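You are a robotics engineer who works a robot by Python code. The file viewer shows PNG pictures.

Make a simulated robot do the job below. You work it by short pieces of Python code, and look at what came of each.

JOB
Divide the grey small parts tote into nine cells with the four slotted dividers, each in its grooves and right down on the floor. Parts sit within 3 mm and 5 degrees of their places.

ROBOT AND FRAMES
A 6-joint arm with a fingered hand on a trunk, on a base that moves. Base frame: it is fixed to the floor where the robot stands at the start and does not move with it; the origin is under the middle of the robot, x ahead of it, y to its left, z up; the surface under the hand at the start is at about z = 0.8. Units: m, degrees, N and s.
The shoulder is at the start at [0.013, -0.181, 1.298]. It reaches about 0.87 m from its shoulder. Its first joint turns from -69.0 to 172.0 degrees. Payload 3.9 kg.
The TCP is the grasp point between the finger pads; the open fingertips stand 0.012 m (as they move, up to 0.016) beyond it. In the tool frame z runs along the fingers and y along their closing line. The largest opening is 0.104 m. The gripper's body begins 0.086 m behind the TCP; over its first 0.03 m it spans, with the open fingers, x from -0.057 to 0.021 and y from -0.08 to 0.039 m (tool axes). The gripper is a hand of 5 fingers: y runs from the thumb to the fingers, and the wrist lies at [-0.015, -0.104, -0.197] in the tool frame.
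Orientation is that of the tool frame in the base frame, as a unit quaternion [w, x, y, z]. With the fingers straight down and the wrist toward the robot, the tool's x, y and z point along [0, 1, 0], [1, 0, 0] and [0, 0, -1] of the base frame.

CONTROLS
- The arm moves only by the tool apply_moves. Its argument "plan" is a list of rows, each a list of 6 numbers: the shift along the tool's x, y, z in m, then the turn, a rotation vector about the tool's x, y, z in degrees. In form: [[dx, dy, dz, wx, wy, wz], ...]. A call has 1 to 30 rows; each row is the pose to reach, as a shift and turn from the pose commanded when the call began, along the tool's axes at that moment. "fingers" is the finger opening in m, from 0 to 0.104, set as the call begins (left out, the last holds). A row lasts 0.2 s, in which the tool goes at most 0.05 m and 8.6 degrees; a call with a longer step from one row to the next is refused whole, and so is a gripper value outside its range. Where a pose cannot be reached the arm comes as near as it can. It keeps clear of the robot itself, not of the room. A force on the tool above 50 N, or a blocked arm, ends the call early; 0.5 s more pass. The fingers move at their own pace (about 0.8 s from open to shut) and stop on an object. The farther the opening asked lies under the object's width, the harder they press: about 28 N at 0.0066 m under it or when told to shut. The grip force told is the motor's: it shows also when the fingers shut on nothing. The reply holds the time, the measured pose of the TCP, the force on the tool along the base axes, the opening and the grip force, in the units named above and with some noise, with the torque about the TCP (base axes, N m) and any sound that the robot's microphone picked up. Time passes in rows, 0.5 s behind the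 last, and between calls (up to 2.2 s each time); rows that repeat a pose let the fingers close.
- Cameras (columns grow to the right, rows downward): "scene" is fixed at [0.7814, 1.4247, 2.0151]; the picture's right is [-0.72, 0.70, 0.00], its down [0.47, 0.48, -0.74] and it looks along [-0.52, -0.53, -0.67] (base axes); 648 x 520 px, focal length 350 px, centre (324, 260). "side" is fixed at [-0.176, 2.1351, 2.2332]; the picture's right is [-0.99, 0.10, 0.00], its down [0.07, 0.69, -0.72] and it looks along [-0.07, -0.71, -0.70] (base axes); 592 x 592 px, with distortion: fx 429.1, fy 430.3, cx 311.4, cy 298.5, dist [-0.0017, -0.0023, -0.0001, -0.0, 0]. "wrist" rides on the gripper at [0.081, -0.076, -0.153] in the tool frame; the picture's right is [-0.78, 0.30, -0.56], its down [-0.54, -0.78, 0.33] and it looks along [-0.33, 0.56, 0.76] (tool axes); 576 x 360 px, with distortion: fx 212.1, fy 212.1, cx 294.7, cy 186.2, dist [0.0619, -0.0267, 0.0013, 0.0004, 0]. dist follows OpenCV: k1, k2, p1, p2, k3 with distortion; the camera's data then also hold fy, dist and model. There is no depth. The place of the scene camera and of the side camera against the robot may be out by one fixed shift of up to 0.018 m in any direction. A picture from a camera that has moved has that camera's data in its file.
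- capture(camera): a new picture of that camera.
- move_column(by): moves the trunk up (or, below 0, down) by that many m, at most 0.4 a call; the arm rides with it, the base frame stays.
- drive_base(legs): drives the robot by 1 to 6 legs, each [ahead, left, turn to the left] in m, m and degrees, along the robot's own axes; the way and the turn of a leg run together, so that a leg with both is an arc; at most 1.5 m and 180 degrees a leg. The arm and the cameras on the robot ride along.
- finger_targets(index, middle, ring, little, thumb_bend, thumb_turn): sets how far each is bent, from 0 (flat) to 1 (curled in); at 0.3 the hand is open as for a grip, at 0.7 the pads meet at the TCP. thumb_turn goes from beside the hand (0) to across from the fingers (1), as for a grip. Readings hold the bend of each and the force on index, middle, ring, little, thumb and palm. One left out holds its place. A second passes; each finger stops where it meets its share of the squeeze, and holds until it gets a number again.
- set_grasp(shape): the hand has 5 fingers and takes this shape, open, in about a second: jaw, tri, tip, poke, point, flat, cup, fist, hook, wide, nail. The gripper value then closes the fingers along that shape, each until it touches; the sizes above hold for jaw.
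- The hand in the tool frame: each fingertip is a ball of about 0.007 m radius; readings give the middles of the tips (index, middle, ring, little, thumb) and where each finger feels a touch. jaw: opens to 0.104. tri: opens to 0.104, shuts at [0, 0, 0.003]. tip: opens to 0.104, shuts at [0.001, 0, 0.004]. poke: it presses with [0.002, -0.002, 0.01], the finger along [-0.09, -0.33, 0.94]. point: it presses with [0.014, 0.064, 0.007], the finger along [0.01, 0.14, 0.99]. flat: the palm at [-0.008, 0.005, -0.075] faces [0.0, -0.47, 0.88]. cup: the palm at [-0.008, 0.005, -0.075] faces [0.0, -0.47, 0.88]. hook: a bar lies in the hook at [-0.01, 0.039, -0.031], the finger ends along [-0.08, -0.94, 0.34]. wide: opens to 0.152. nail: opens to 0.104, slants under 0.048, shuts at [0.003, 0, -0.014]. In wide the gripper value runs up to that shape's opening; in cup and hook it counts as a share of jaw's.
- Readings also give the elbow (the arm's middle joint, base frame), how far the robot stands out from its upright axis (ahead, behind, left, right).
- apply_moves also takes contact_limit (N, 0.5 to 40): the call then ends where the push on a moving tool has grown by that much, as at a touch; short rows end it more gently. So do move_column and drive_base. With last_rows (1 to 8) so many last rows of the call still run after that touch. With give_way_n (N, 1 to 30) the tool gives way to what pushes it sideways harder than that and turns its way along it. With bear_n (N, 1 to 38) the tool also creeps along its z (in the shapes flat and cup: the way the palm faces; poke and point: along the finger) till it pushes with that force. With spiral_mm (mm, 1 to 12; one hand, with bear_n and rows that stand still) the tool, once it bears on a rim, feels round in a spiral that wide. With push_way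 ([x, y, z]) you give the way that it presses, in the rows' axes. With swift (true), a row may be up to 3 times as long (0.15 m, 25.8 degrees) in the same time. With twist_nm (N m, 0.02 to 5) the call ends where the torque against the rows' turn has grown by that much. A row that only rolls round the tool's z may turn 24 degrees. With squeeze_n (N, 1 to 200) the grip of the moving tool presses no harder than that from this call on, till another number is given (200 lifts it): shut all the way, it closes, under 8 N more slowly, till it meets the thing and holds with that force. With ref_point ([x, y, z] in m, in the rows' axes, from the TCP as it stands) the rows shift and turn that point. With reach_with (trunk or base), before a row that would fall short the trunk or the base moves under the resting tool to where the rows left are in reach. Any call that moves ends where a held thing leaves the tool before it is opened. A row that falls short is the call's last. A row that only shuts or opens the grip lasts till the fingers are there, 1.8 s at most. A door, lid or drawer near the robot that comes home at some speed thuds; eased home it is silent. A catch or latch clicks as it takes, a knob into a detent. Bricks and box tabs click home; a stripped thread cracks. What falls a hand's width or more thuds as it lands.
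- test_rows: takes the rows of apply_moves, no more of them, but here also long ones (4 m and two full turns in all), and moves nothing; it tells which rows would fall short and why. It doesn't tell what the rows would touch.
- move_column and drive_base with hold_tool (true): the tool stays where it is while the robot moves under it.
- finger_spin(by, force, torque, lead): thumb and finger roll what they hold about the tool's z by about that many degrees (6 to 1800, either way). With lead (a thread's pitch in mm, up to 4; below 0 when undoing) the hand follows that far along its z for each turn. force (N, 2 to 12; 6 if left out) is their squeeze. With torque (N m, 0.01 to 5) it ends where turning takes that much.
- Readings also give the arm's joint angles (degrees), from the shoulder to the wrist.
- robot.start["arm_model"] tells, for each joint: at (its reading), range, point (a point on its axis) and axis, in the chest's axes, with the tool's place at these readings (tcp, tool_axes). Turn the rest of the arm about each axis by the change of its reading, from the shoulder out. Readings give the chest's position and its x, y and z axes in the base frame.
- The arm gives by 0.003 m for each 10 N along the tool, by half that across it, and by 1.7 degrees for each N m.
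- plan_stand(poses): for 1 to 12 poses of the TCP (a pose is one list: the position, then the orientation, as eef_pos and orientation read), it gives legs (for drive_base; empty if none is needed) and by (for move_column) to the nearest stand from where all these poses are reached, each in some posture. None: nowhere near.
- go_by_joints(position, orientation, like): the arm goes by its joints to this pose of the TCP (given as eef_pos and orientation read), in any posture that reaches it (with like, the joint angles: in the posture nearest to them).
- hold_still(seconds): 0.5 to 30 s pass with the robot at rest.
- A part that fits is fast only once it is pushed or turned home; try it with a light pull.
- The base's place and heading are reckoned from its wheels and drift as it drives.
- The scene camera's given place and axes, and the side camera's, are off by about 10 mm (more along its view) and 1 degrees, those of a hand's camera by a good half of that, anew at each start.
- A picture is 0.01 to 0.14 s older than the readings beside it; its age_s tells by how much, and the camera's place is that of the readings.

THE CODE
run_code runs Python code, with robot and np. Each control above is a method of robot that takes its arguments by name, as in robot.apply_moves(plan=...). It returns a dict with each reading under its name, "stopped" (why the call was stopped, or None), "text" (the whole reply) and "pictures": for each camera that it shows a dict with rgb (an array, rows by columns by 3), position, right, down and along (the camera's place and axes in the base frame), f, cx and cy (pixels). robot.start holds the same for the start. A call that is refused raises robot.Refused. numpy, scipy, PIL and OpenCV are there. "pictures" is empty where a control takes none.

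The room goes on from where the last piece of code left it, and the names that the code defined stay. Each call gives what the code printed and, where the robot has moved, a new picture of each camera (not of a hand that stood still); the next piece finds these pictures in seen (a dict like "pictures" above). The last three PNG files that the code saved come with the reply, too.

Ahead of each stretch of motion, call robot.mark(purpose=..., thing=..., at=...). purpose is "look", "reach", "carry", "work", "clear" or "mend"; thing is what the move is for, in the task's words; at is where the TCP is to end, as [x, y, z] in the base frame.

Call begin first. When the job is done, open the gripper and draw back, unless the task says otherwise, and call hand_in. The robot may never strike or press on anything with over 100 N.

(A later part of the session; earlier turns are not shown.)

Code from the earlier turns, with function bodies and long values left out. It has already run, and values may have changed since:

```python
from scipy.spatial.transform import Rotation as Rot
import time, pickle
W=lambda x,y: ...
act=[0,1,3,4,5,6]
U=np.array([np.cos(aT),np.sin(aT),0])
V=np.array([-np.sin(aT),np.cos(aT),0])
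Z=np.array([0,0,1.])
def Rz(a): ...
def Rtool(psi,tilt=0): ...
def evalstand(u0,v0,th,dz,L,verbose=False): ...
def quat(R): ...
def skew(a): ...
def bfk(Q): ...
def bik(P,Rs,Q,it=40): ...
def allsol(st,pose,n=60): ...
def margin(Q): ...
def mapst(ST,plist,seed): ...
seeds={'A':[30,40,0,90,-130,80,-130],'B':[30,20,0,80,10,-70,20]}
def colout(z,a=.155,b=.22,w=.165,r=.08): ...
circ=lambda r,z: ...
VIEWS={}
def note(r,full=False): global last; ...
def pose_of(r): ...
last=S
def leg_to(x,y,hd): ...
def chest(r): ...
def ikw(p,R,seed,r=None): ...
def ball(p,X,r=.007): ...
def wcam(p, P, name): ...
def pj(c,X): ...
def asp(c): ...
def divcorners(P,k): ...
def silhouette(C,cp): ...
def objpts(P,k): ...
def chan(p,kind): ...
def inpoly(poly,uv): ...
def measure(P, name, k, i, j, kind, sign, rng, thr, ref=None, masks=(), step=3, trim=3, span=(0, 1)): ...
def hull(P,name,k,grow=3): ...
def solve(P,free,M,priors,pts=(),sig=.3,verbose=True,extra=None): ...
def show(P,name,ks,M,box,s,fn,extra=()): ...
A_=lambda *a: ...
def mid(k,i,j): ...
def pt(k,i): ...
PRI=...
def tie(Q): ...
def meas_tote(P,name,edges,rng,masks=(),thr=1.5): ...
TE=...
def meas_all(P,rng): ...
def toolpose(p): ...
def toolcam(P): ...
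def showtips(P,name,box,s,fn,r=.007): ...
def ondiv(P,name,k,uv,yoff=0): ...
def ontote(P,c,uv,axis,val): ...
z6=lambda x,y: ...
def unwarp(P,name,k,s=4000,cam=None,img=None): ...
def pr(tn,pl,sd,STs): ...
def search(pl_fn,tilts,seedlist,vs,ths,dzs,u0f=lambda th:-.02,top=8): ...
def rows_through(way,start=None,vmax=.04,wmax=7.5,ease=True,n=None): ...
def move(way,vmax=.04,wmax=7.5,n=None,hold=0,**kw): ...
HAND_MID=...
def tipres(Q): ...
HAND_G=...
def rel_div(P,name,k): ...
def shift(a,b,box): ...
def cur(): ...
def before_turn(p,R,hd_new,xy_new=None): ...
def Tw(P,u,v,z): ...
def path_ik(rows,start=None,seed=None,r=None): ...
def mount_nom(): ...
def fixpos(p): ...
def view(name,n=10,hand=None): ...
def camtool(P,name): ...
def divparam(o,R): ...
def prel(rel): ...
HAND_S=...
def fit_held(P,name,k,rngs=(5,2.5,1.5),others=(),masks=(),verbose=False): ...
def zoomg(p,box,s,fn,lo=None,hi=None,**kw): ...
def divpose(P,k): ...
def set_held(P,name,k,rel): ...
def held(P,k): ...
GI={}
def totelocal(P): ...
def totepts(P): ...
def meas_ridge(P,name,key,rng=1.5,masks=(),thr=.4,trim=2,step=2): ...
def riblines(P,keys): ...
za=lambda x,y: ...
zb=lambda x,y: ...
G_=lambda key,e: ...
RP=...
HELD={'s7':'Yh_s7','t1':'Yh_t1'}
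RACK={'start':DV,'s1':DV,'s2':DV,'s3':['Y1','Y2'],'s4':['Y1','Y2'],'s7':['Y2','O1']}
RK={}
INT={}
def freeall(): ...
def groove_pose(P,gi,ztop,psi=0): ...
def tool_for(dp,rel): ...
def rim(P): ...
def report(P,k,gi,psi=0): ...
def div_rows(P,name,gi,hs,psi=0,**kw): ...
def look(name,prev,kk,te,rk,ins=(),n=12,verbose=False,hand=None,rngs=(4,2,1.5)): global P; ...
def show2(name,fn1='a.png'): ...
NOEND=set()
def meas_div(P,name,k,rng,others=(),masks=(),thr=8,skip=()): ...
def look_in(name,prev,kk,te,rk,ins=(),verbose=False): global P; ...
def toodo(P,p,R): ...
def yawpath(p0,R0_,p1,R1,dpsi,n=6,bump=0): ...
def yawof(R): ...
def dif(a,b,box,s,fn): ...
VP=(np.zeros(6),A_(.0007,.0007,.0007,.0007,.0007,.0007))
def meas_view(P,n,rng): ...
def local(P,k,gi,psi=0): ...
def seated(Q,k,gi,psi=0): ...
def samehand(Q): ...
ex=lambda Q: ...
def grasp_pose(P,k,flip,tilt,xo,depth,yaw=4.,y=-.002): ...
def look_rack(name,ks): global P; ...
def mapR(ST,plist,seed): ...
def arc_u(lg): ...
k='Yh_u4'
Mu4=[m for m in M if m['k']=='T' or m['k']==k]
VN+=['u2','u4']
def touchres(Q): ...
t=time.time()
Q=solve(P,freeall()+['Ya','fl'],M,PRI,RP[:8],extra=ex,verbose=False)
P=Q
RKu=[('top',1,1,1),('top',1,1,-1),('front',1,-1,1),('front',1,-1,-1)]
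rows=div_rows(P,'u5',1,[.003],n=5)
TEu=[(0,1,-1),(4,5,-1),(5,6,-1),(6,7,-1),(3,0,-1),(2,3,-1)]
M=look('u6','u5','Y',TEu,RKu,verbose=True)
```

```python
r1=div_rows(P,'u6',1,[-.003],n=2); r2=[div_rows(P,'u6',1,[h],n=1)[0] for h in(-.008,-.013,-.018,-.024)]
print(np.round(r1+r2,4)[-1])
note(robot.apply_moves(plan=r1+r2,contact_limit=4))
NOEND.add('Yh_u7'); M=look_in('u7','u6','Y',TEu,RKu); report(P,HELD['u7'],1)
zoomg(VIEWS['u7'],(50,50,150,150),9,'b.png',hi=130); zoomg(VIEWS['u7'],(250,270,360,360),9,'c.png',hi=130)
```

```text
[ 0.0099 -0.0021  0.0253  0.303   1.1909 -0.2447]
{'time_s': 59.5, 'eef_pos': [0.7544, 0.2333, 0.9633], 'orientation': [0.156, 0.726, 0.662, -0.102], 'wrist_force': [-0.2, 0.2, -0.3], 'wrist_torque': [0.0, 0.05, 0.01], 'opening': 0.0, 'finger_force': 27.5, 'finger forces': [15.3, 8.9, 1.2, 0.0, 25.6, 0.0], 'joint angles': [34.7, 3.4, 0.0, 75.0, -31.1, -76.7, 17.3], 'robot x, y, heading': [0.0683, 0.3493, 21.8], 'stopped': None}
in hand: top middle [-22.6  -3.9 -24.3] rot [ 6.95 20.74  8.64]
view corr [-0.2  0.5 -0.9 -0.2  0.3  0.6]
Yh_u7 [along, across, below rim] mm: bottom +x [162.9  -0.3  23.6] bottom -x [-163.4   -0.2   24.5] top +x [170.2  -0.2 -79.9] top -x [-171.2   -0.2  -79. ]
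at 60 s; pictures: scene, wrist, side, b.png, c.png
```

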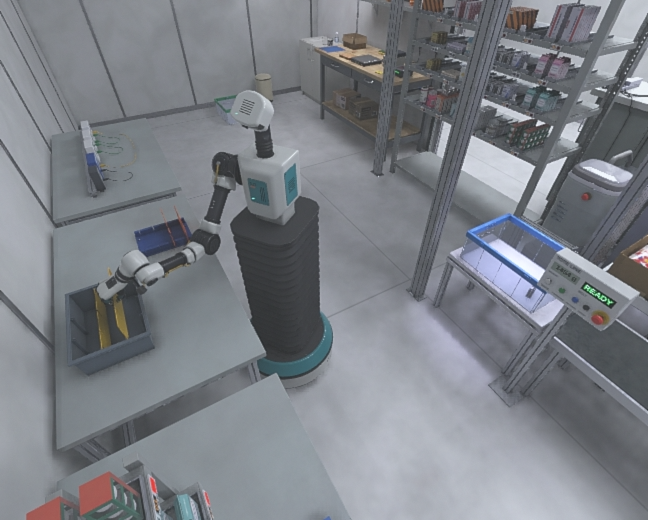

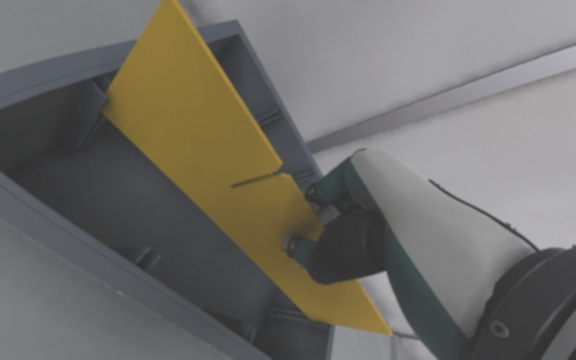

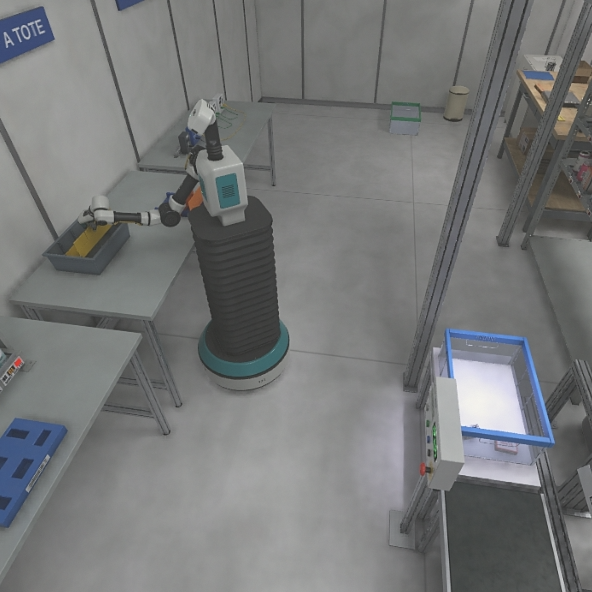

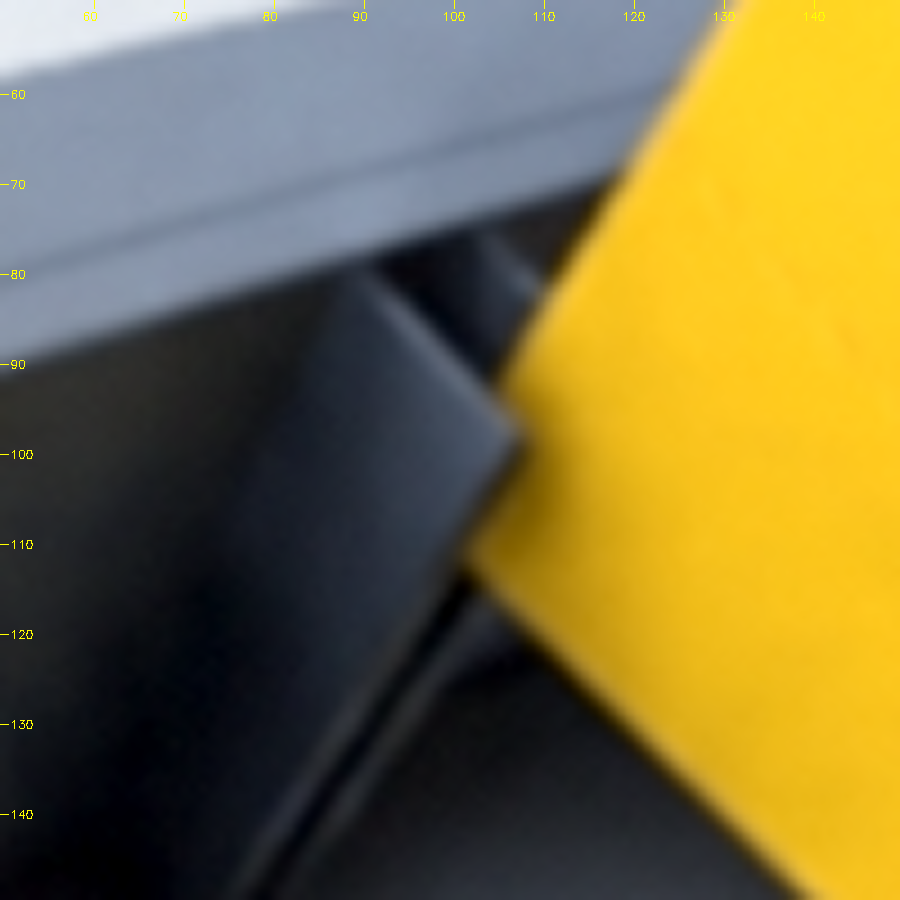

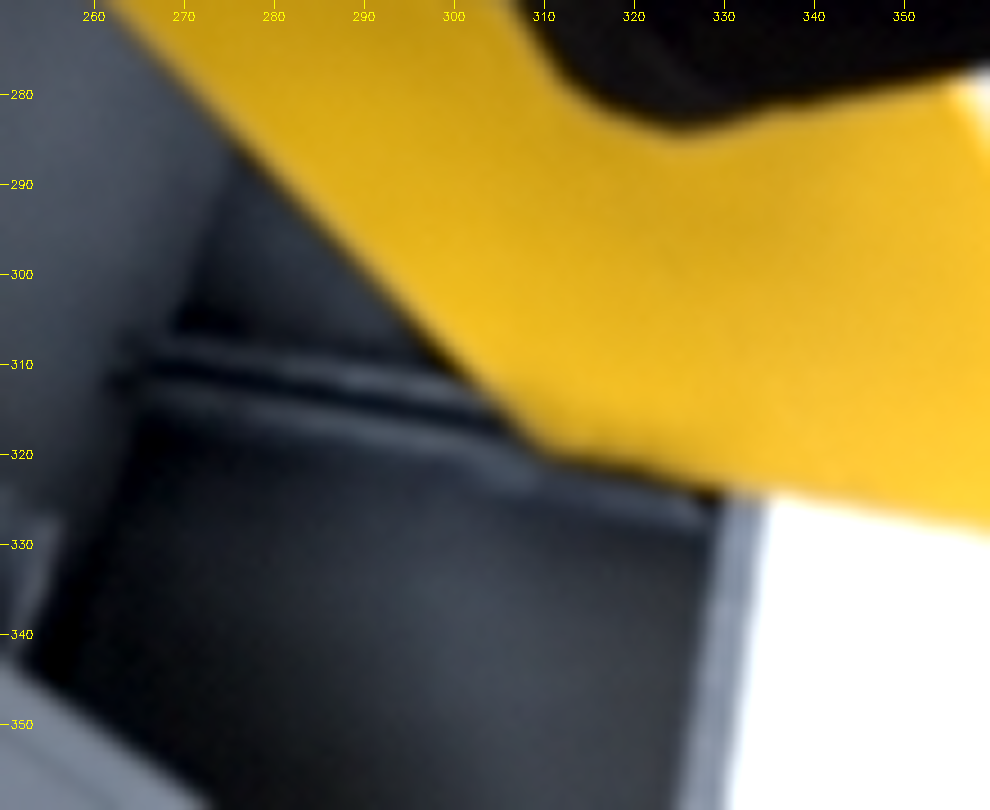

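```python
rows=[div_rows(P,'u7',1,[h],n=1)[0] for h in(-.035,-.05,-.065,-.08,-.095,-.105,-.110,-.114,-.118)]
print(np.round(rows[-1],4),robot.test_rows(plan=rows)['text'])
note(robot.apply_moves(plan=rows,contact_limit=12),True)
p=view('u8',12,HAND_S); k='Yh_u8'; HELD['u8']=k; set_held(P,'u8',k,held(P,'Yh_u7'))
show(P,'u8',[k,'T','Ya'],[],(0,0,460,360),3,'a.png',extra=riblines(P,[g for g in GI if g[0]=='top']))
```

```text
[ 0.0341 -0.0083  0.0872 -0.0021 -0.1534 -0.0079] every row is in reach
fingertips at the last pose, as now bent (base frame): [[0.758, 0.238, 0.864], [0.755, 0.222, 0.87], [0.752, 0.209, 0.878], [0.752, 0.199, 0.895], [0.745, 0.234, 0.866]]
time_s: 64.1
eef_pos: [0.755, 0.2323, 0.8761]
orientation: [0.157, 0.726, 0.662, -0.103]
wrist_force: [-1.6, 0.7, 2.0]
wrist_torque: [-0.01, 0.03, -0.02]
opening: 0.0
finger_force: 28.5
shape: jaw
bend: [0.71, 0.72, 0.71, 0.72, 0.66, 1.0]
finger forces: [15.8, 8.4, 0.5, 0.0, 26.2, 0.0]
fingertips: [[0.0061, 0.0022, 0.0033], [-0.0113, 0.0002, 0.0029], [-0.0278, -0.0001, 0.0008], [-0.0419, 0.0018, -0.0121], [0.0009, -0.011, 0.0023]]
touch: [[0.0065, -0.0017, 0.0013], [-0.0097, -0.0036, 0.0011], [-0.0275, -0.0059, 0.0001], -, [-0.0013, -0.0061, 0.002]]
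joint angles: [31.6, 3.4, 0.0, 63.1, -34.2, -64.1, 26.1]
elbow: [0.336, 0.2413, 1.0283]
joints allow a turn about the tool's z of: [60.0, -90.0]
trunk travel left (down, up): [-0.4, 0.057]
robot x, y, heading: [0.0683, 0.3493, 21.8]
stands out: [0.643, 0.326, 0.284, 0.41]
chest position: [0.0448, 0.338, 1.2975]
chest axes: [[0.9268, 0.3754, -0.0106], [-0.3754, 0.9269, 0.0019], [0.0105, 0.0022, 0.9999]]
stopped in row 9: the force on the tool changed by as much as was asked; the commanded pose now lies on the row's line, as far along as the tool got
at 64 s; pictures: scene, wrist, side, a.png
```

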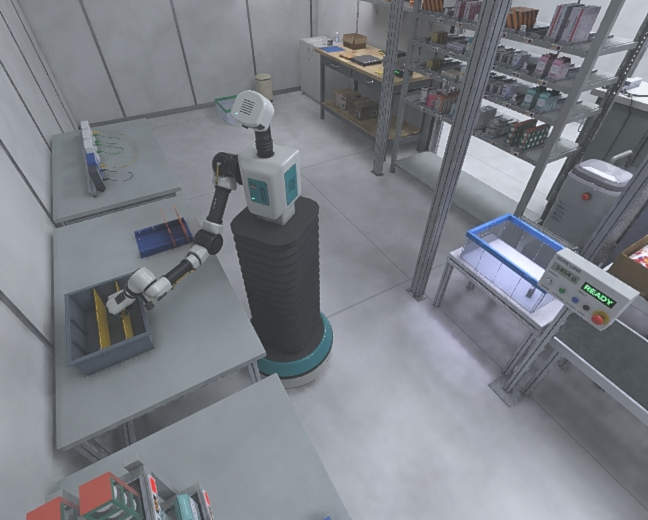

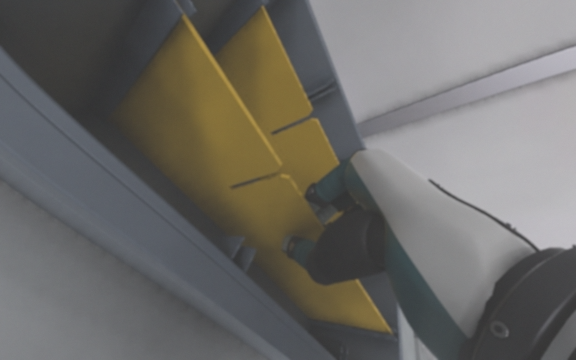

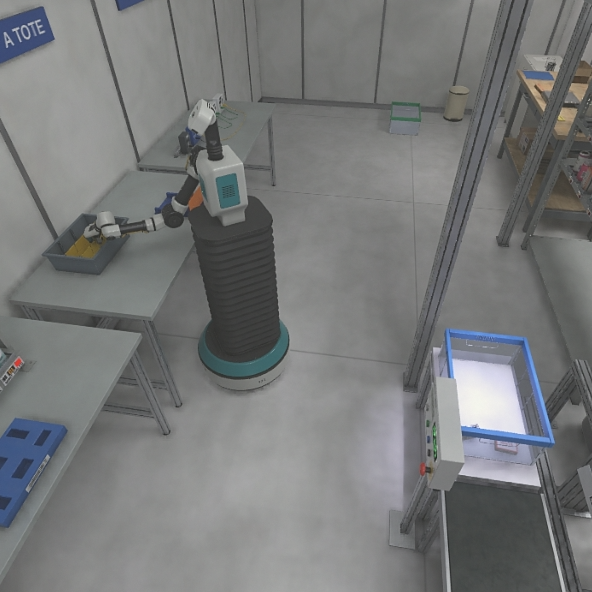

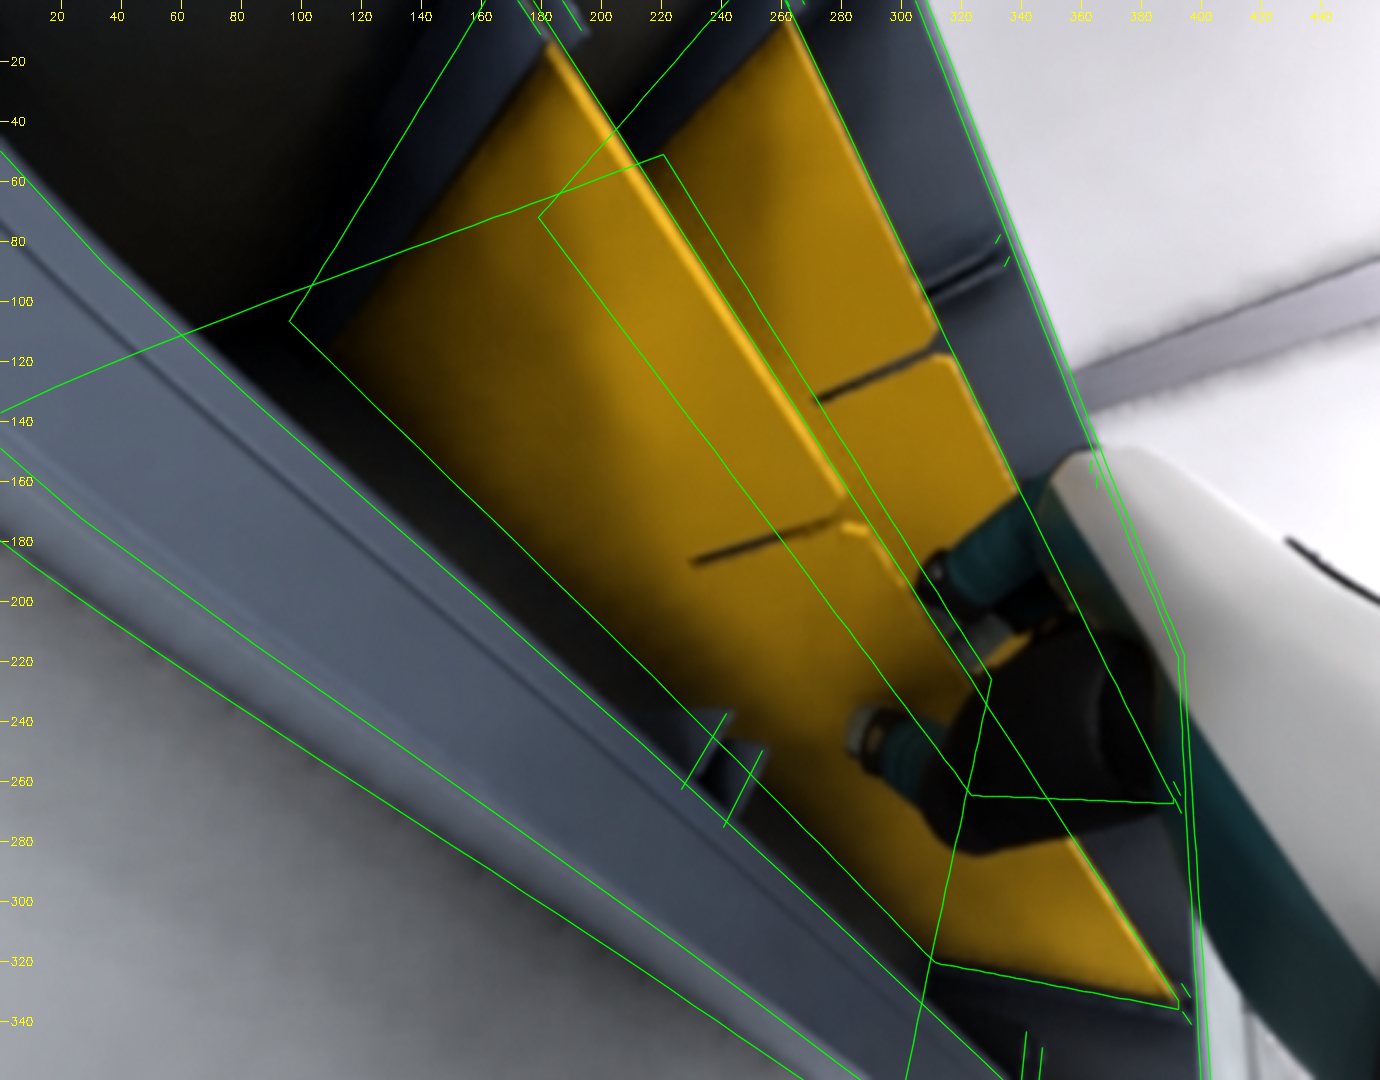

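```python
pickle.dump((VIEWS,P,PRI),open('state.pkl','wb'))
def relgrip(tilt,xo,depth,yaw=5.5,y=-.0025):
    Rt=Rot.from_rotvec([0,np.radians(tilt),0]).as_matrix()@Rz(-np.radians(yaw)); return -Rt.T@A_(xo,-y,depth),Rt.T
def placeposes(gi,psi,rel): return [tool_for(groove_pose(P,gi,rim(P)+h+.103,psi),rel) for h in(.035,-.04,-.112)]
ths=np.arange(20,71,5)
for tilt in(0,8,15):
  for dz in(0,-.06):
    rel=relgrip(tilt,-.0124+.019+tilt*.0002,.02); pl=placeposes(3,-90,rel); print('O1 right groove tilt',tilt,'dz',dz,' th',ths)
    for v0 in(.40,.45,.5,.55):
        M_,Qs=mapR([(-.01,v0,th,dz) for th in ths],pl,[60,20,0,50,-30,-95,110])
        if M_.max()>-20: print('   v0',v0,' '.join(('%3d'%m if m>-50 else '  .') for m in M_),Qs[M_.argmax()][[0,-1]][:,act].round(0).tolist())
```

```text
O1 right groove tilt 0 dz 0  th [20 25 30 35 40 45 50 55 60 65 70]
   v0 0.4   .   .   .   .   .   .  -3   .   .   .   . [[53.0, 31.0, 48.0, -18.0, -115.0, 101.0], [53.0, 27.0, 22.0, -18.0, -91.0, 113.0]]
   v0 0.45   .   .   .   .   .  -4   .   .   .   .   . [[54.0, 30.0, 47.0, -20.0, -112.0, 97.0], [54.0, 26.0, 21.0, -20.0, -88.0, 110.0]]
   v0 0.5   .   .   .   . -12   2   .   .   4   .   . [[-2.0, 78.0, 79.0, 51.0, -111.0, 130.0], [12.0, 53.0, 58.0, 20.0, -100.0, 119.0]]
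   v0 0.55   .   .   .   .  -1   2   .   0   .   .   . [[43.0, 42.0, 56.0, -8.0, -112.0, 94.0], [40.0, 36.0, 36.0, -9.0, -91.0, 103.0]]
O1 right groove tilt 0 dz -0.06  th [20 25 30 35 40 45 50 55 60 65 70]
   v0 0.45   .   .   .   .   0   .   .   .   .   .   . [[65.0, 23.0, 40.0, -28.0, -113.0, 93.0], [58.0, 21.0, 26.0, -24.0, -95.0, 105.0]]
   v0 0.5   .   .   .  -4   1   .   .   .   .   .   . [[61.0, 29.0, 46.0, -25.0, -113.0, 89.0], [52.0, 26.0, 35.0, -20.0, -97.0, 101.0]]
   v0 0.55   .   .   .   3   2   .   .   .   .   .   . [[63.0, 27.0, 42.0, -26.0, -109.0, 86.0], [56.0, 25.0, 28.0, -23.0, -92.0, 98.0]]
O1 right groove tilt 8 dz 0  th [20 25 30 35 40 45 50 55 60 65 70]
   v0 0.4   .   .   .   . -18   4   0   .   .   .   . [[52.0, 24.0, 52.0, -25.0, -110.0, 104.0], [49.0, 21.0, 30.0, -24.0, -89.0, 117.0]]
   v0 0.45   .   .   . -20   4   3   .   .   .   .   . [[52.0, 23.0, 51.0, -25.0, -108.0, 101.0], [50.0, 20.0, 29.0, -25.0, -87.0, 114.0]]
   v0 0.5   .   .   .   0   6   2   .   .   .   .   . [[48.0, 29.0, 57.0, -20.0, -108.0, 98.0], [44.0, 25.0, 38.0, -20.0, -88.0, 110.0]]
   v0 0.55   .   .  -8   7   7   3   1   .   .   .   . [[50.0, 28.0, 54.0, -22.0, -104.0, 95.0], [47.0, 24.0, 32.0, -22.0, -83.0, 108.0]]
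O1 right groove tilt 8 dz -0.06  th [20 25 30 35 40 45 50 55 60 65 70]
   v0 0.4   .   .   .  -7   3   .   .   .   .   .   . [[63.0, 18.0, 46.0, -32.0, -111.0, 99.0], [55.0, 17.0, 33.0, -28.0, -95.0, 112.0]]
   v0 0.45   .   .  -8   6   2   .   .   .   .   .   . [[63.0, 17.0, 45.0, -32.0, -108.0, 96.0], [55.0, 16.0, 33.0, -29.0, -93.0, 109.0]]
   v0 0.5   . -18   4   5   1   .   .   .   .   .   . [[59.0, 23.0, 51.0, -29.0, -109.0, 93.0], [50.0, 21.0, 40.0, -25.0, -94.0, 105.0]]
   v0 0.55   .  -2  10   6   2   .   .   .   .   .   . [[61.0, 21.0, 48.0, -29.0, -105.0, 90.0], [53.0, 19.0, 36.0, -27.0, -89.0, 102.0]]
O1 right groove tilt 15 dz 0  th [20 25 30 35 40 45 50 55 60 65 70]
   v0 0.4   .   .   . -11   5   6   2   .   .   .   . [[47.0, 24.0, 60.0, -26.0, -109.0, 108.0], [42.0, 21.0, 41.0, -25.0, -90.0, 121.0]]
   v0 0.45   .   . -10   5   8   4   1   .   3   .   . [[47.0, 23.0, 60.0, -26.0, -106.0, 104.0], [42.0, 20.0, 41.0, -26.0, -87.0, 118.0]]
   v0 0.5   .   .   3  12   8   4   1   3   .   .   . [[48.0, 22.0, 58.0, -26.0, -103.0, 101.0], [44.0, 19.0, 39.0, -27.0, -83.0, 115.0]]
   v0 0.55   .  -4   9  12   8   5   5   .   .   .   . [[44.0, 28.0, 62.0, -21.0, -102.0, 100.0], [39.0, 24.0, 44.0, -22.0, -83.0, 112.0]]
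O1 right groove tilt 15 dz -0.06  th [20 25 30 35 40 45 50 55 60 65 70]
   v0 0.4   .   .  -4   8   5   1   .   .   .   .   . [[61.0, 12.0, 47.0, -37.0, -106.0, 103.0], [54.0, 11.0, 34.0, -35.0, -90.0, 117.0]]
   v0 0.45   .  -4   9   7   3   .   .   .   .   .   . [[62.0, 11.0, 47.0, -37.0, -103.0, 100.0], [54.0, 10.0, 34.0, -35.0, -88.0, 113.0]]
   v0 0.5  -9   6  11   7   3   .   .   .   .   .   . [[58.0, 16.0, 53.0, -33.0, -104.0, 96.0], [49.0, 15.0, 42.0, -31.0, -88.0, 109.0]]
   v0 0.55   0  12  11   7   3   .   .   .   .   .   . [[60.0, 15.0, 50.0, -33.0, -100.0, 93.0], [52.0, 14.0, 38.0, -32.0, -84.0, 106.0]]
at 64 s; pictures: none, as the robot has not moved
```

```python
def pickposes(k,rel):
    o,R=divpose(P,k); Rd=Rtool(P[k][3]); return [tool_for((o+h*Z,Rd),rel) for h in(.125,.05,0)]
relO1=relgrip(14,-.0128+.021,.018); relO2=relgrip(0,.0128+.018,.021)
ths=np.arange(-40,6,5)
for nm,rel in(('O1',relO1),('O2',relO2)):
    print('pick',nm,ths)
    for v0 in(.33,.38,.43,.48):
        M_,Qs=mapR([(-.02,v0,th,0) for th in ths],pickposes(nm,rel),seeds['B'])
        print('   v0',v0,' '.join(('%3d'%m if m>-50 else '  .') for m in M_),Qs[M_.argmax()][[0,-1]][:,act].round(0).tolist())
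ths=np.arange(30,46,2); print('place O1',ths)
for v0 in(.48,.5,.52):
    M_,Qs=mapR([(-.015,v0,th,0) for th in ths],placeposes(3,-90,relO1),[60,20,0,50,-30,-95,110]); print('   v0',v0,' '.join(('%3d'%m if m>-50 else '  .') for m in M_))
ths=np.arange(40,71,3)
for tilt in(0,-8):
    print('place O2',tilt,ths)
    for v0 in(.28,.33,.38):
        M_,Qs=mapR([(-.015,v0,th,0) for th in ths],placeposes(2,90,relgrip(tilt,.031,.021)),[50,30,0,50,20,-80,-40]); print('   v0',v0,' '.join(('%3d'%m if m>-50 else '  .') for m in M_),Qs[M_.argmax()][[0,-1]][:,act].round(0).tolist())
```

```text
pick O1 [-40 -35 -30 -25 -20 -15 -10  -5   0   5]
   v0 0.33  17  17  16  18  20  26  36  18   .   . [[18.0, 47.0, 104.0, 65.0, -79.0, 3.0], [13.0, 37.0, 93.0, 58.0, -70.0, -10.0]]
   v0 0.38  11  20  20  20  23  28  34  17   .   . [[22.0, 50.0, 95.0, 70.0, -78.0, -5.0], [18.0, 41.0, 83.0, 64.0, -69.0, -18.0]]
   v0 0.43   .   .   8  22  24  28  34  19   .   . [[28.0, 51.0, 83.0, 73.0, -80.0, -14.0], [25.0, 42.0, 69.0, 68.0, -71.0, -28.0]]
   v0 0.48   .   .   .   .   .  13  24  23   7   . [[38.0, 49.0, 68.0, 71.0, -84.0, -25.0], [37.0, 42.0, 49.0, 68.0, -73.0, -41.0]]
pick O2 [-40 -35 -30 -25 -20 -15 -10  -5   0   5]
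   v0 0.33  10   9  10  12  18  20  16   .   .   . [[10.0, 41.0, 123.0, 48.0, -87.0, 4.0], [3.0, 29.0, 111.0, 37.0, -74.0, -9.0]]
   v0 0.38  13  13  14  17  24  27   .   .   .   . [[10.0, 50.0, 116.0, 56.0, -79.0, 2.0], [4.0, 37.0, 105.0, 46.0, -69.0, -12.0]]
   v0 0.43  17  17  18  21  28  30   .   .   .   . [[12.0, 55.0, 108.0, 62.0, -75.0, -5.0], [8.0, 41.0, 96.0, 53.0, -67.0, -17.0]]
   v0 0.48  22  21  21  24  29  29   3   .   .   . [[28.0, 42.0, 93.0, 57.0, -85.0, -20.0], [22.0, 34.0, 81.0, 52.0, -72.0, -31.0]]
place O1 [30 32 34 36 38 40 42 44]
   v0 0.48  -7   0   5   9  10   8   7   5
   v0 0.5  -2   3   8  11  10   8   7   5
   v0 0.52   1   6  11  11  10   8   7   5
place O2 0 [40 43 46 49 52 55 58 61 64 67 70]
   v0 0.28   .   .   .   .   .   1  13  20  25  21  10 [[35.0, 56.0, 70.0, 75.0, -86.0, -45.0], [34.0, 46.0, 51.0, 69.0, -74.0, -62.0]]
   v0 0.33   .   .   .  -4  12  19  24  25  16   4   . [[31.0, 59.0, 72.0, 80.0, -85.0, -47.0], [30.0, 48.0, 55.0, 73.0, -75.0, -63.0]]
   v0 0.38   .   .   6  15  20  24  22  13  -2   .   . [[36.0, 54.0, 71.0, 77.0, -91.0, -51.0], [34.0, 45.0, 52.0, 70.0, -79.0, -68.0]]
place O2 -8 [40 43 46 49 52 55 58 61 64 67 70]
   v0 0.28   .   .   5  15  22  25  28  31  25  14  -1 [[33.0, 52.0, 77.0, 67.0, -83.0, -45.0], [29.0, 43.0, 61.0, 63.0, -70.0, -59.0]]
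   v0 0.33   2  14  21  22  24  28  29  20   7   .   . [[29.0, 55.0, 80.0, 72.0, -82.0, -46.0], [26.0, 45.0, 65.0, 67.0, -70.0, -61.0]]
   v0 0.38  18  20  21  24  28  26  16   0   .   .   . [[34.0, 51.0, 79.0, 70.0, -87.0, -51.0], [29.0, 42.0, 63.0, 65.0, -74.0, -66.0]]
at 64 s; pictures: none, as the robot has not moved
```

```python
tp,tR=cur(); up=(tp+.095*Z,tR)
robot.mark(purpose='clear',thing='second yellow divider',at=up[0].round(3).tolist())
rows=rows_through([(tp+.001*Z,tR)],n=1)*2+rows_through([up],vmax=.035)
note(robot.apply_moves(plan=rows,fingers=.026))
p=view('u9',12,HAND_G); P['Yb']=divparam(*groove_pose(P,1,rim(P)-.0048)); P['Ya']=divparam(*groove_pose(P,0,rim(P)-.0048)); 
for k_ in('Ya','Yb'): PRI[k_]=(P[k_].copy(),A_(.003,.003,.004,.01,.02,.01)); NOEND.add(k_)
TE['u9']=TEu; RK['u9']=[('top',g,1,s) for g in(0,1) for s in(1,-1)]; INT['u9']=['Ya','Yb']; PRI['v_u9']=(np.zeros(6),A_(.003,.003,.002,.001,.001,.005))
for rng in(4,2,1.5):
    M=[m for m in meas_view(P,'u9',rng) if m['k']=='T' and (m['kind']!='ridge' or rng<3)]; P=solve(P,['v_u9'],M,PRI,verbose=rng<2)
M=meas_view(P,'u9',1.5); P=solve(P,['Ya','Yb'],M,PRI,verbose=False); report(P,'Ya',0); report(P,'Yb',1)
show(P,'u9',['Ya','Yb','T'],M,(0,0,460,360),3,'a.png',extra=riblines(P,RK['u9']))
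```

```text
{'time_s': 66.6, 'eef_pos': [0.7536, 0.2331, 0.9703], 'orientation': [0.158, 0.725, 0.662, -0.103], 'wrist_force': [0.6, -0.3, 0.1], 'wrist_torque': [0.0, 0.01, 0.0], 'opening': 0.0248, 'finger_force': 0.1, 'finger forces': [0.0, 0.0, 0.1, 0.0, 0.1, 0.0], 'joint angles': [35.0, 3.5, 0.0, 75.8, -30.9, -77.7, 16.6], 'robot x, y, heading': [0.0683, 0.3493, 21.8], 'stopped': None}
u9 T 0 1 78 med -0.08 sd 0.06 | u9 T 4 5 80 med 0.09 sd 0.08 | u9 T 5 6 106 med -0.01 sd 0.07 | u9 T 6 7 18 med 0.03 sd 0.08 | u9 T 3 0 49 med -0.19 sd 0.15 | u9 T 2 3 19 med -0.05 sd 0.05 | u9 T 20 21 7 med 0.09 sd 0.10 | u9 T 24 25 7 med 0.42 sd 0.17 | u9 T 36 37 10 med 0.02 sd 0.14 | u9 T 40 41 10 med -0.37 sd 0.51 | 
pts []
v_u9 [-0.0013  0.0007 -0.0003 -0.0006  0.0001 -0.0015] +- [0.0001 0.0002 0.0002 0.0007 0.0007 0.0006]
Ya [along, across, below rim] mm: bottom +x [163.2  -0.5 108.3] bottom -x [-163.2   -0.4  108.2] top +x [170.7  -0.2   4.8] top -x [-170.7   -0.2    4.7]
Yb [along, across, below rim] mm: bottom +x [163.1  -0.2 108.4] bottom -x [-163.3    0.2  108.1] top +x [170.7  -0.2   4.9] top -x [-170.7    0.2    4.6]
at 67 s; pictures: scene, wrist, side, a.png
```

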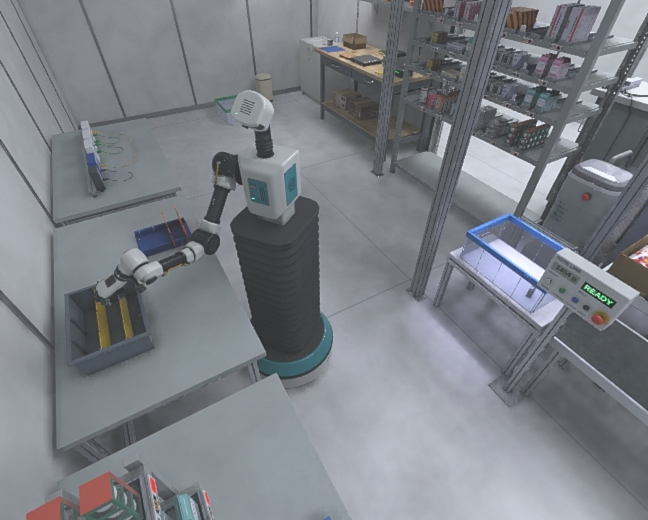

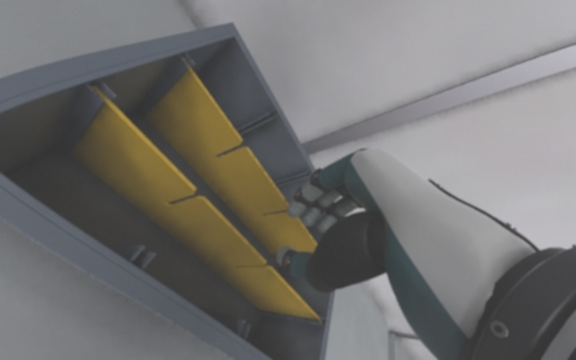

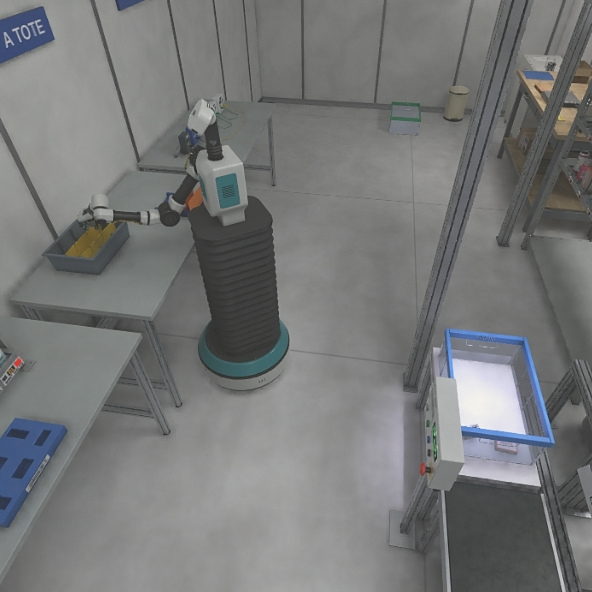

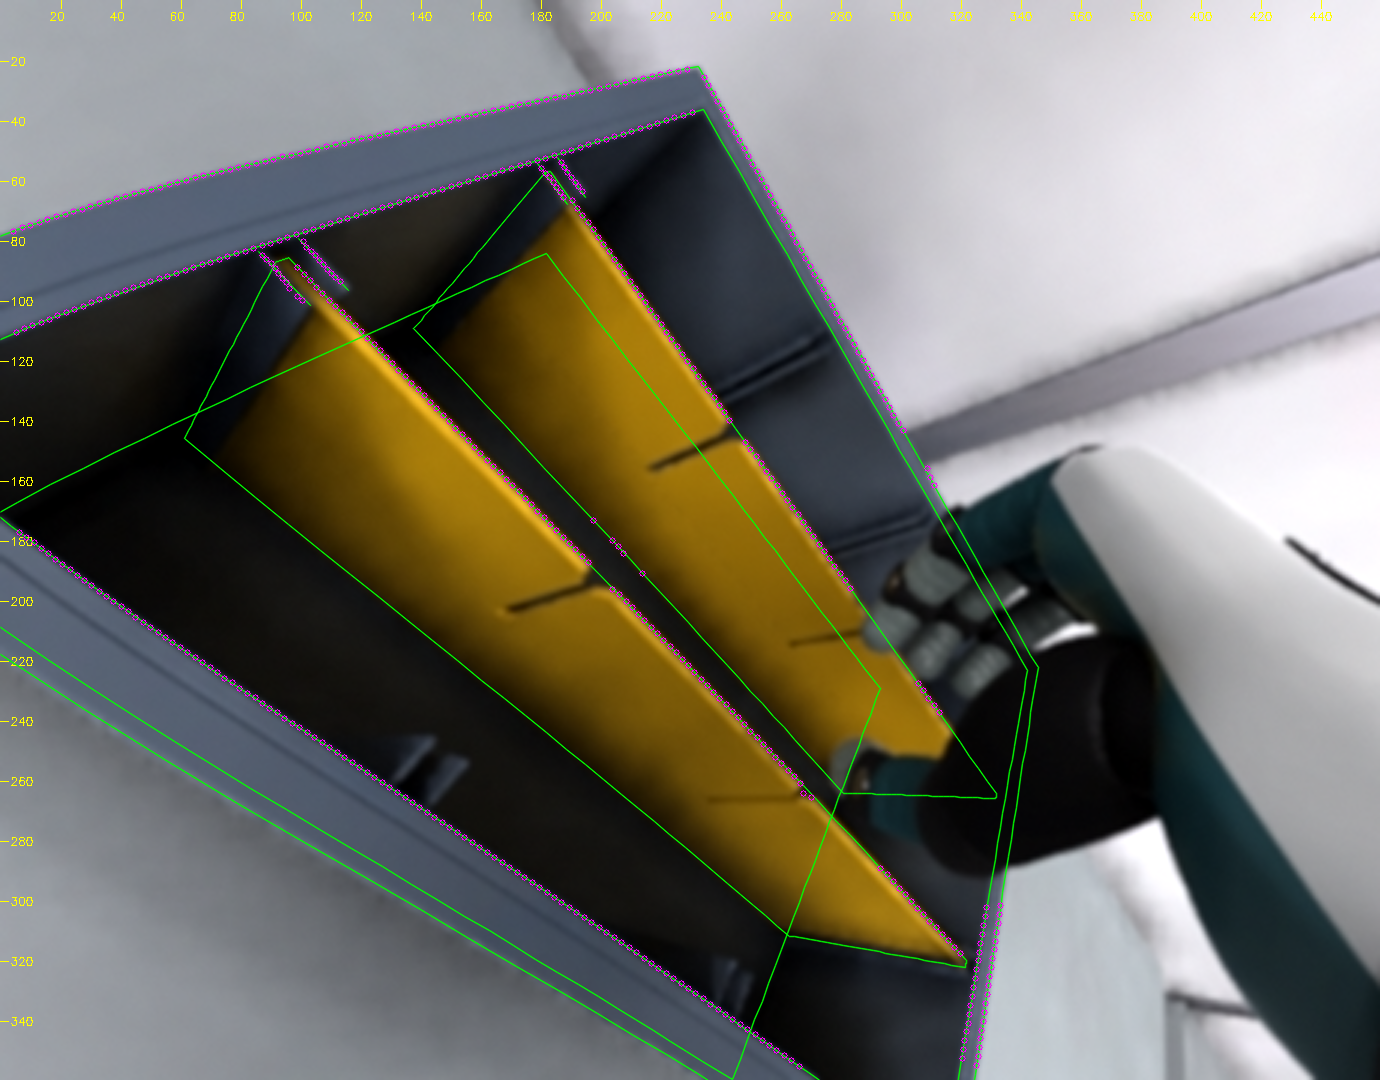

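```python
print('Ya slots',ondiv(P,'u9','Ya',[W(720,437),W(660,466),W(800,642)],-.0015)); print('Yb slots',ondiv(P,'u9','Yb',[W(580,587),W(517,608),W(790,797),W(720,800)],-.0015))
c9=asp(wcam(VIEWS['u9'],P,'u9')); print('near ribs',ontote(P,c9,[W(420,752),W(452,773),W(722,968),W(745,980)],2,P['TH'][0]-.0022),P['G'])
ST1=(-.02*U+.44*V)[:2]; hd1=-10-14.2
gp,gR,Rd=grasp_pose(P,'O1',False,14,.0082,.018,yaw=5)
pb,Rb_=before_turn(*toodo(P,gp+.085*Z,gR),hd1,ST1-P['b_5'][:2])
tp,tR=cur(); dpsi=(yawof(Rb_)-yawof(tR)+np.pi)%(2*np.pi)-np.pi
rows=rows_through(yawpath(tp,tR,pb,Rb_,dpsi,4,bump=.008),vmax=.035,wmax=8.0); print(len(rows),np.degrees(dpsi),pb); print(path_ik(rows)[[0,len(rows)//2,-1]]); t=robot.test_rows(plan=rows)['text']; print(t)
lg=leg_to(*(ST1-P['b_5'][:2]),hd1); print(lg,arc_u(lg))
robot.mark(purpose='reach',thing='first orange divider',at=gp.round(3).tolist())
if t.startswith('every row'):
    note(robot.apply_moves(plan=rows,fingers=.036))
    if last['stopped'] is None:
        note(robot.drive_base(legs=[leg_to(*(ST1-P['b_5'][:2]),hd1)])); SES=6; P['b_6']=P['b_5'].copy(); PRI['b_6']=(np.zeros(3),A_(.015,.015,.02))
        p=view('v1',12,HAND_MID); RACK['v1']=['O1','O2']; show(P,'v1',RACK['v1'],[],(0,0,460,360),3,'a.png')
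```

```text
Ya slots [[ 0.0765 -0.0015  0.0065]
 [ 0.0755 -0.0015  0.0435]
 [-0.0329 -0.0015  0.0452]]
Yb slots [[ 0.0759 -0.0015  0.007 ]
 [ 0.0755 -0.0015  0.0419]
 [-0.0333 -0.0015  0.0065]
 [-0.0345 -0.0015  0.0452]]
near ribs [[-0.1146  0.0791  0.1131]
 [-0.1143  0.0709  0.1131]
 [-0.114  -0.0276  0.1131]
 [-0.113  -0.0383  0.1131]] [ 0.03014115 -0.05482805  0.07515661 -0.035     ]
8 41.304832242276234 [0.71703419 0.10932581 0.97714622]
[[ 33.    7.   80.  -24.  -78.   14.    0.   30. ]
 [ 23.   38.   94.   39.  -75.    3.    0.1  40. ]
 [ 27.   49.   78.   72.  -77.  -19.    0.   36. ]]
every row is in reach
fingertips at the last pose, as now bent (base frame): [[0.73, 0.128, 0.976], [0.74, 0.115, 0.972], [0.751, 0.102, 0.973], [0.763, 0.089, 0.981], [0.701, 0.098, 0.975]]
[0.01865001896366595, 0.08697999451051686, -46.0] [-0.02  -0.023 -0.026 -0.027 -0.029 -0.029 -0.029 -0.028 -0.026 -0.024
 -0.021]
{'time_s': 68.7, 'eef_pos': [0.7179, 0.1107, 0.9778], 'orientation': [-0.104, 0.438, 0.891, 0.062], 'wrist_force': [0.3, 0.0, -0.4], 'wrist_torque': [-0.02, -0.01, -0.03], 'opening': 0.0333, 'finger_force': 0.0, 'finger forces': [0.0, 0.0, 0.0, 0.1, 0.0, 0.1], 'joint angles': [26.5, 48.7, 0.0, 79.7, 71.0, -77.4, -17.7], 'robot x, y, heading': [0.0683, 0.3493, 21.8], 'stopped': None}
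{'time_s': 71.3, 'eef_pos': [0.3721, -0.1979, 0.9778], 'orientation': [-0.071, 0.75, 0.65, 0.097], 'wrist_force': [0.6, 0.2, 0.8], 'wrist_torque': [0.0, -0.02, 0.0], 'opening': 0.0333, 'finger_force': 0.1, 'finger forces': [0.0, 0.0, 0.0, 0.1, 0.0, 0.1], 'joint angles': [26.5, 48.6, 0.0, 79.5, 70.9, -77.4, -17.7], 'robot x, y, heading': [0.0904, 0.4347, -23.3], 'stopped': None}
at 71 s; pictures: scene, wrist, side, a.png
```

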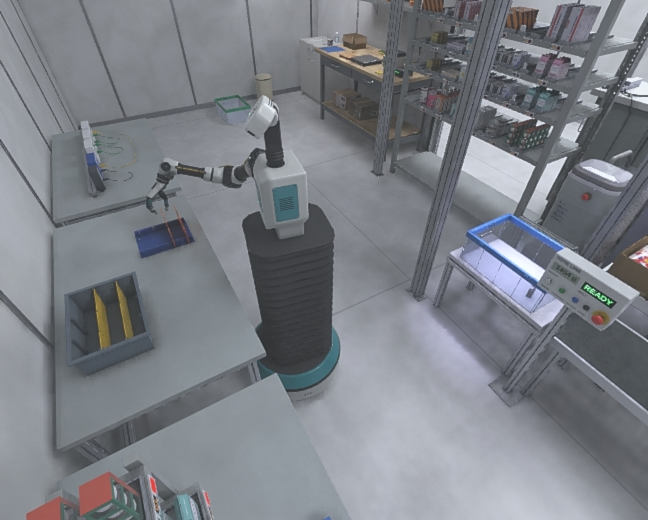

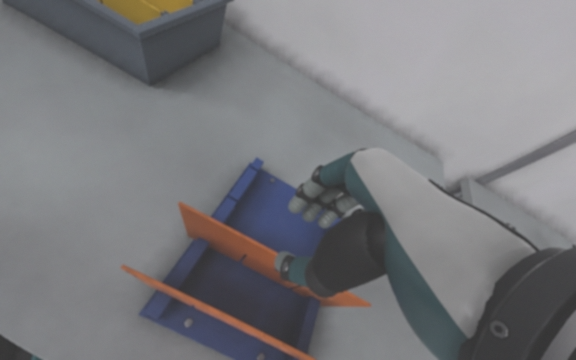

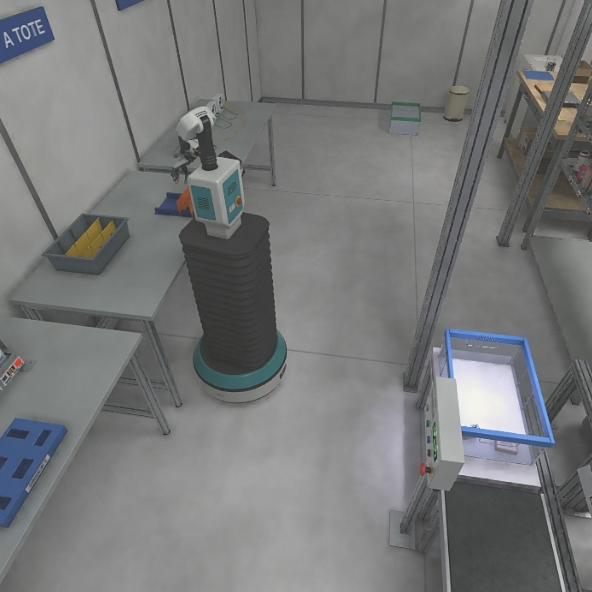

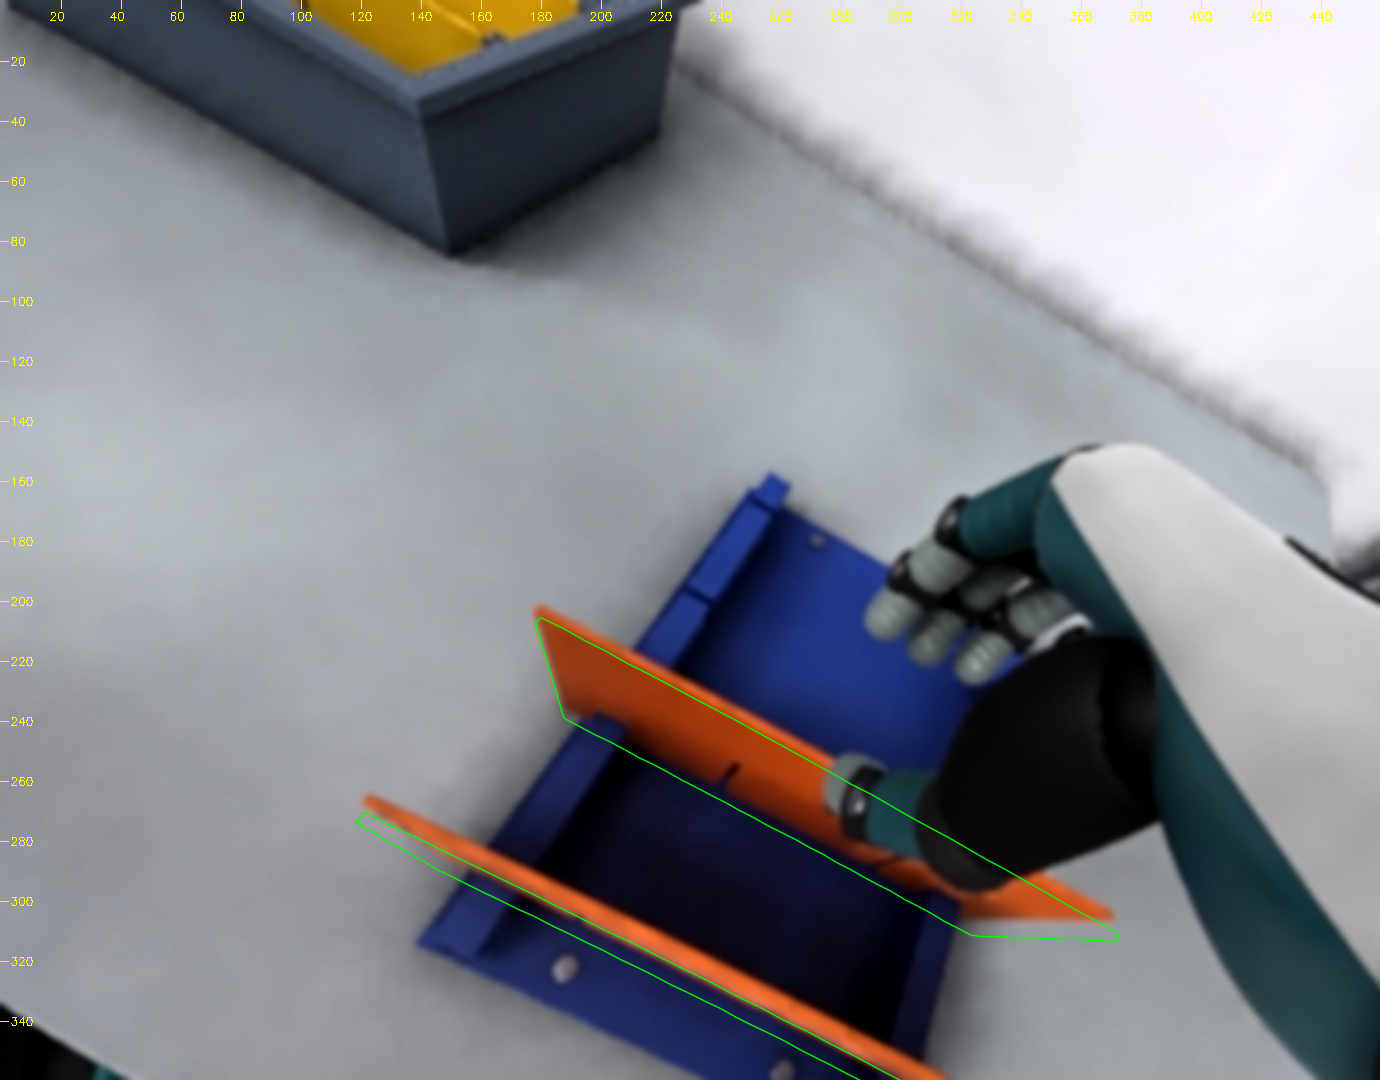

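```python
P['G'][3]=-.0335; PRI['G']=(P['G'].copy(),A_(.003,.003,.003,.001))
pts=[('v1',mid('O1',4,6),W(538,609),1),('v1',mid('O1',0,2),W(1112,915),1),('v1',mid('O2',4,6),W(366,798),1)]
P=solve(P,['b_6'],[],PRI,pts,verbose=False)
for rng in(3,1.5):
    M=meas_view(P,'v1',rng); P=solve(P,['b_6','v_v1'],M,PRI,verbose=rng<2)
print(ondiv(P,'v1','O1',[W(733,772),W(890,860)],-.0015))
gp,gR,Rd=grasp_pose(P,'O1',False,14,.009,.018,yaw=5)
st=camtool(P,'v1'); rows=rows_through([(gp+.04*Z,gR),(gp,gR)],start=st,vmax=.025); print(np.round(rows,4)); print(path_ik(rows)[-1],robot.test_rows(plan=rows)['text'])
note(robot.apply_moves(plan=rows))
M,d=look_rack('v2',['O1','O2']); show(P,'v2',RACK['v2'],M,(0,60,460,360),3,'a.png')
```

```text
v1 O1 0 1 14 med 0.30 sd 0.20 | v1 O1 1 5 34 med 0.25 sd 0.34 | v1 O1 2 6 41 med 0.05 sd 0.24 | v1 O1 4 5 10 med 0.14 sd 0.04 | v1 O2 1 5 52 med -0.29 sd 0.21 | v1 O2 2 6 68 med 0.04 sd 0.31 | v1 O2 4 5 10 med -0.36 sd 0.42 | 
pts []
b_6 [-0.0024 -0.0033 -0.012 ] +- [0.001  0.0008 0.0011]
v_v1 [-0.     -0.      0.0015  0.0002  0.0005 -0.    ] +- [0.0007 0.0007 0.0004 0.0007 0.0006 0.0007]
[[ 0.0285 -0.0015  0.0682]
 [-0.0564 -0.0015  0.0743]]
[[-2.300e-03 -1.000e-04  1.060e-02 -1.220e-02  3.800e-03  5.950e-02]
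 [-6.800e-03 -3.000e-04  3.180e-02 -3.660e-02  1.130e-02  1.785e-01]
 [-1.160e-02 -6.000e-04  5.300e-02 -5.270e-02  1.630e-02  2.567e-01]
 [-1.690e-02 -1.000e-03  7.410e-02 -5.270e-02  1.630e-02  2.567e-01]
 [-1.950e-02 -1.300e-03  8.460e-02 -5.270e-02  1.630e-02  2.567e-01]]
[ 26.  42.  68.  68. -71. -28.   0.  43.] every row is in reach
fingertips at the last pose, as now bent (base frame): [[0.399, -0.193, 0.889], [0.396, -0.21, 0.885], [0.395, -0.226, 0.885], [0.393, -0.245, 0.894], [0.347, -0.192, 0.888]]
{'time_s': 72.9, 'eef_pos': [0.3739, -0.1948, 0.8893], 'orientation': [-0.071, 0.749, 0.651, 0.098], 'wrist_force': [0.6, 0.4, 0.3], 'wrist_torque': [-0.01, 0.04, -0.02], 'opening': 0.0333, 'finger_force': 0.1, 'finger forces': [0.1, 0.0, 0.0, 0.0, 0.1, 0.0], 'joint angles': [25.2, 42.2, 0.0, 69.2, 67.7, -70.9, -27.7], 'robot x, y, heading': [0.0903, 0.4347, -23.3], 'stopped': None}
v2 O1 0 1 11 med 0.23 sd 0.13 | v2 O1 1 5 19 med 0.34 sd 0.26 | v2 O1 2 6 45 med 0.27 sd 0.31 | v2 O1 4 5 18 med 0.11 sd 0.06 | v2 O2 1 5 57 med -0.33 sd 0.19 | v2 O2 2 6 89 med 0.12 sd 0.50 | v2 O2 4 5 21 med -0.02 sd 0.18 | 
pts []
v_v2 [-0.0006  0.0005  0.0023  0.0005 -0.0004 -0.0005] +- [0.0001 0.0002 0.0002 0.0009 0.0007 0.0006]
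to grasp, tool frame [-1.6 -0.1 -0.4] [-0.19  0.16  0.37]
at 73 s; pictures: scene, wrist, side, a.png
```

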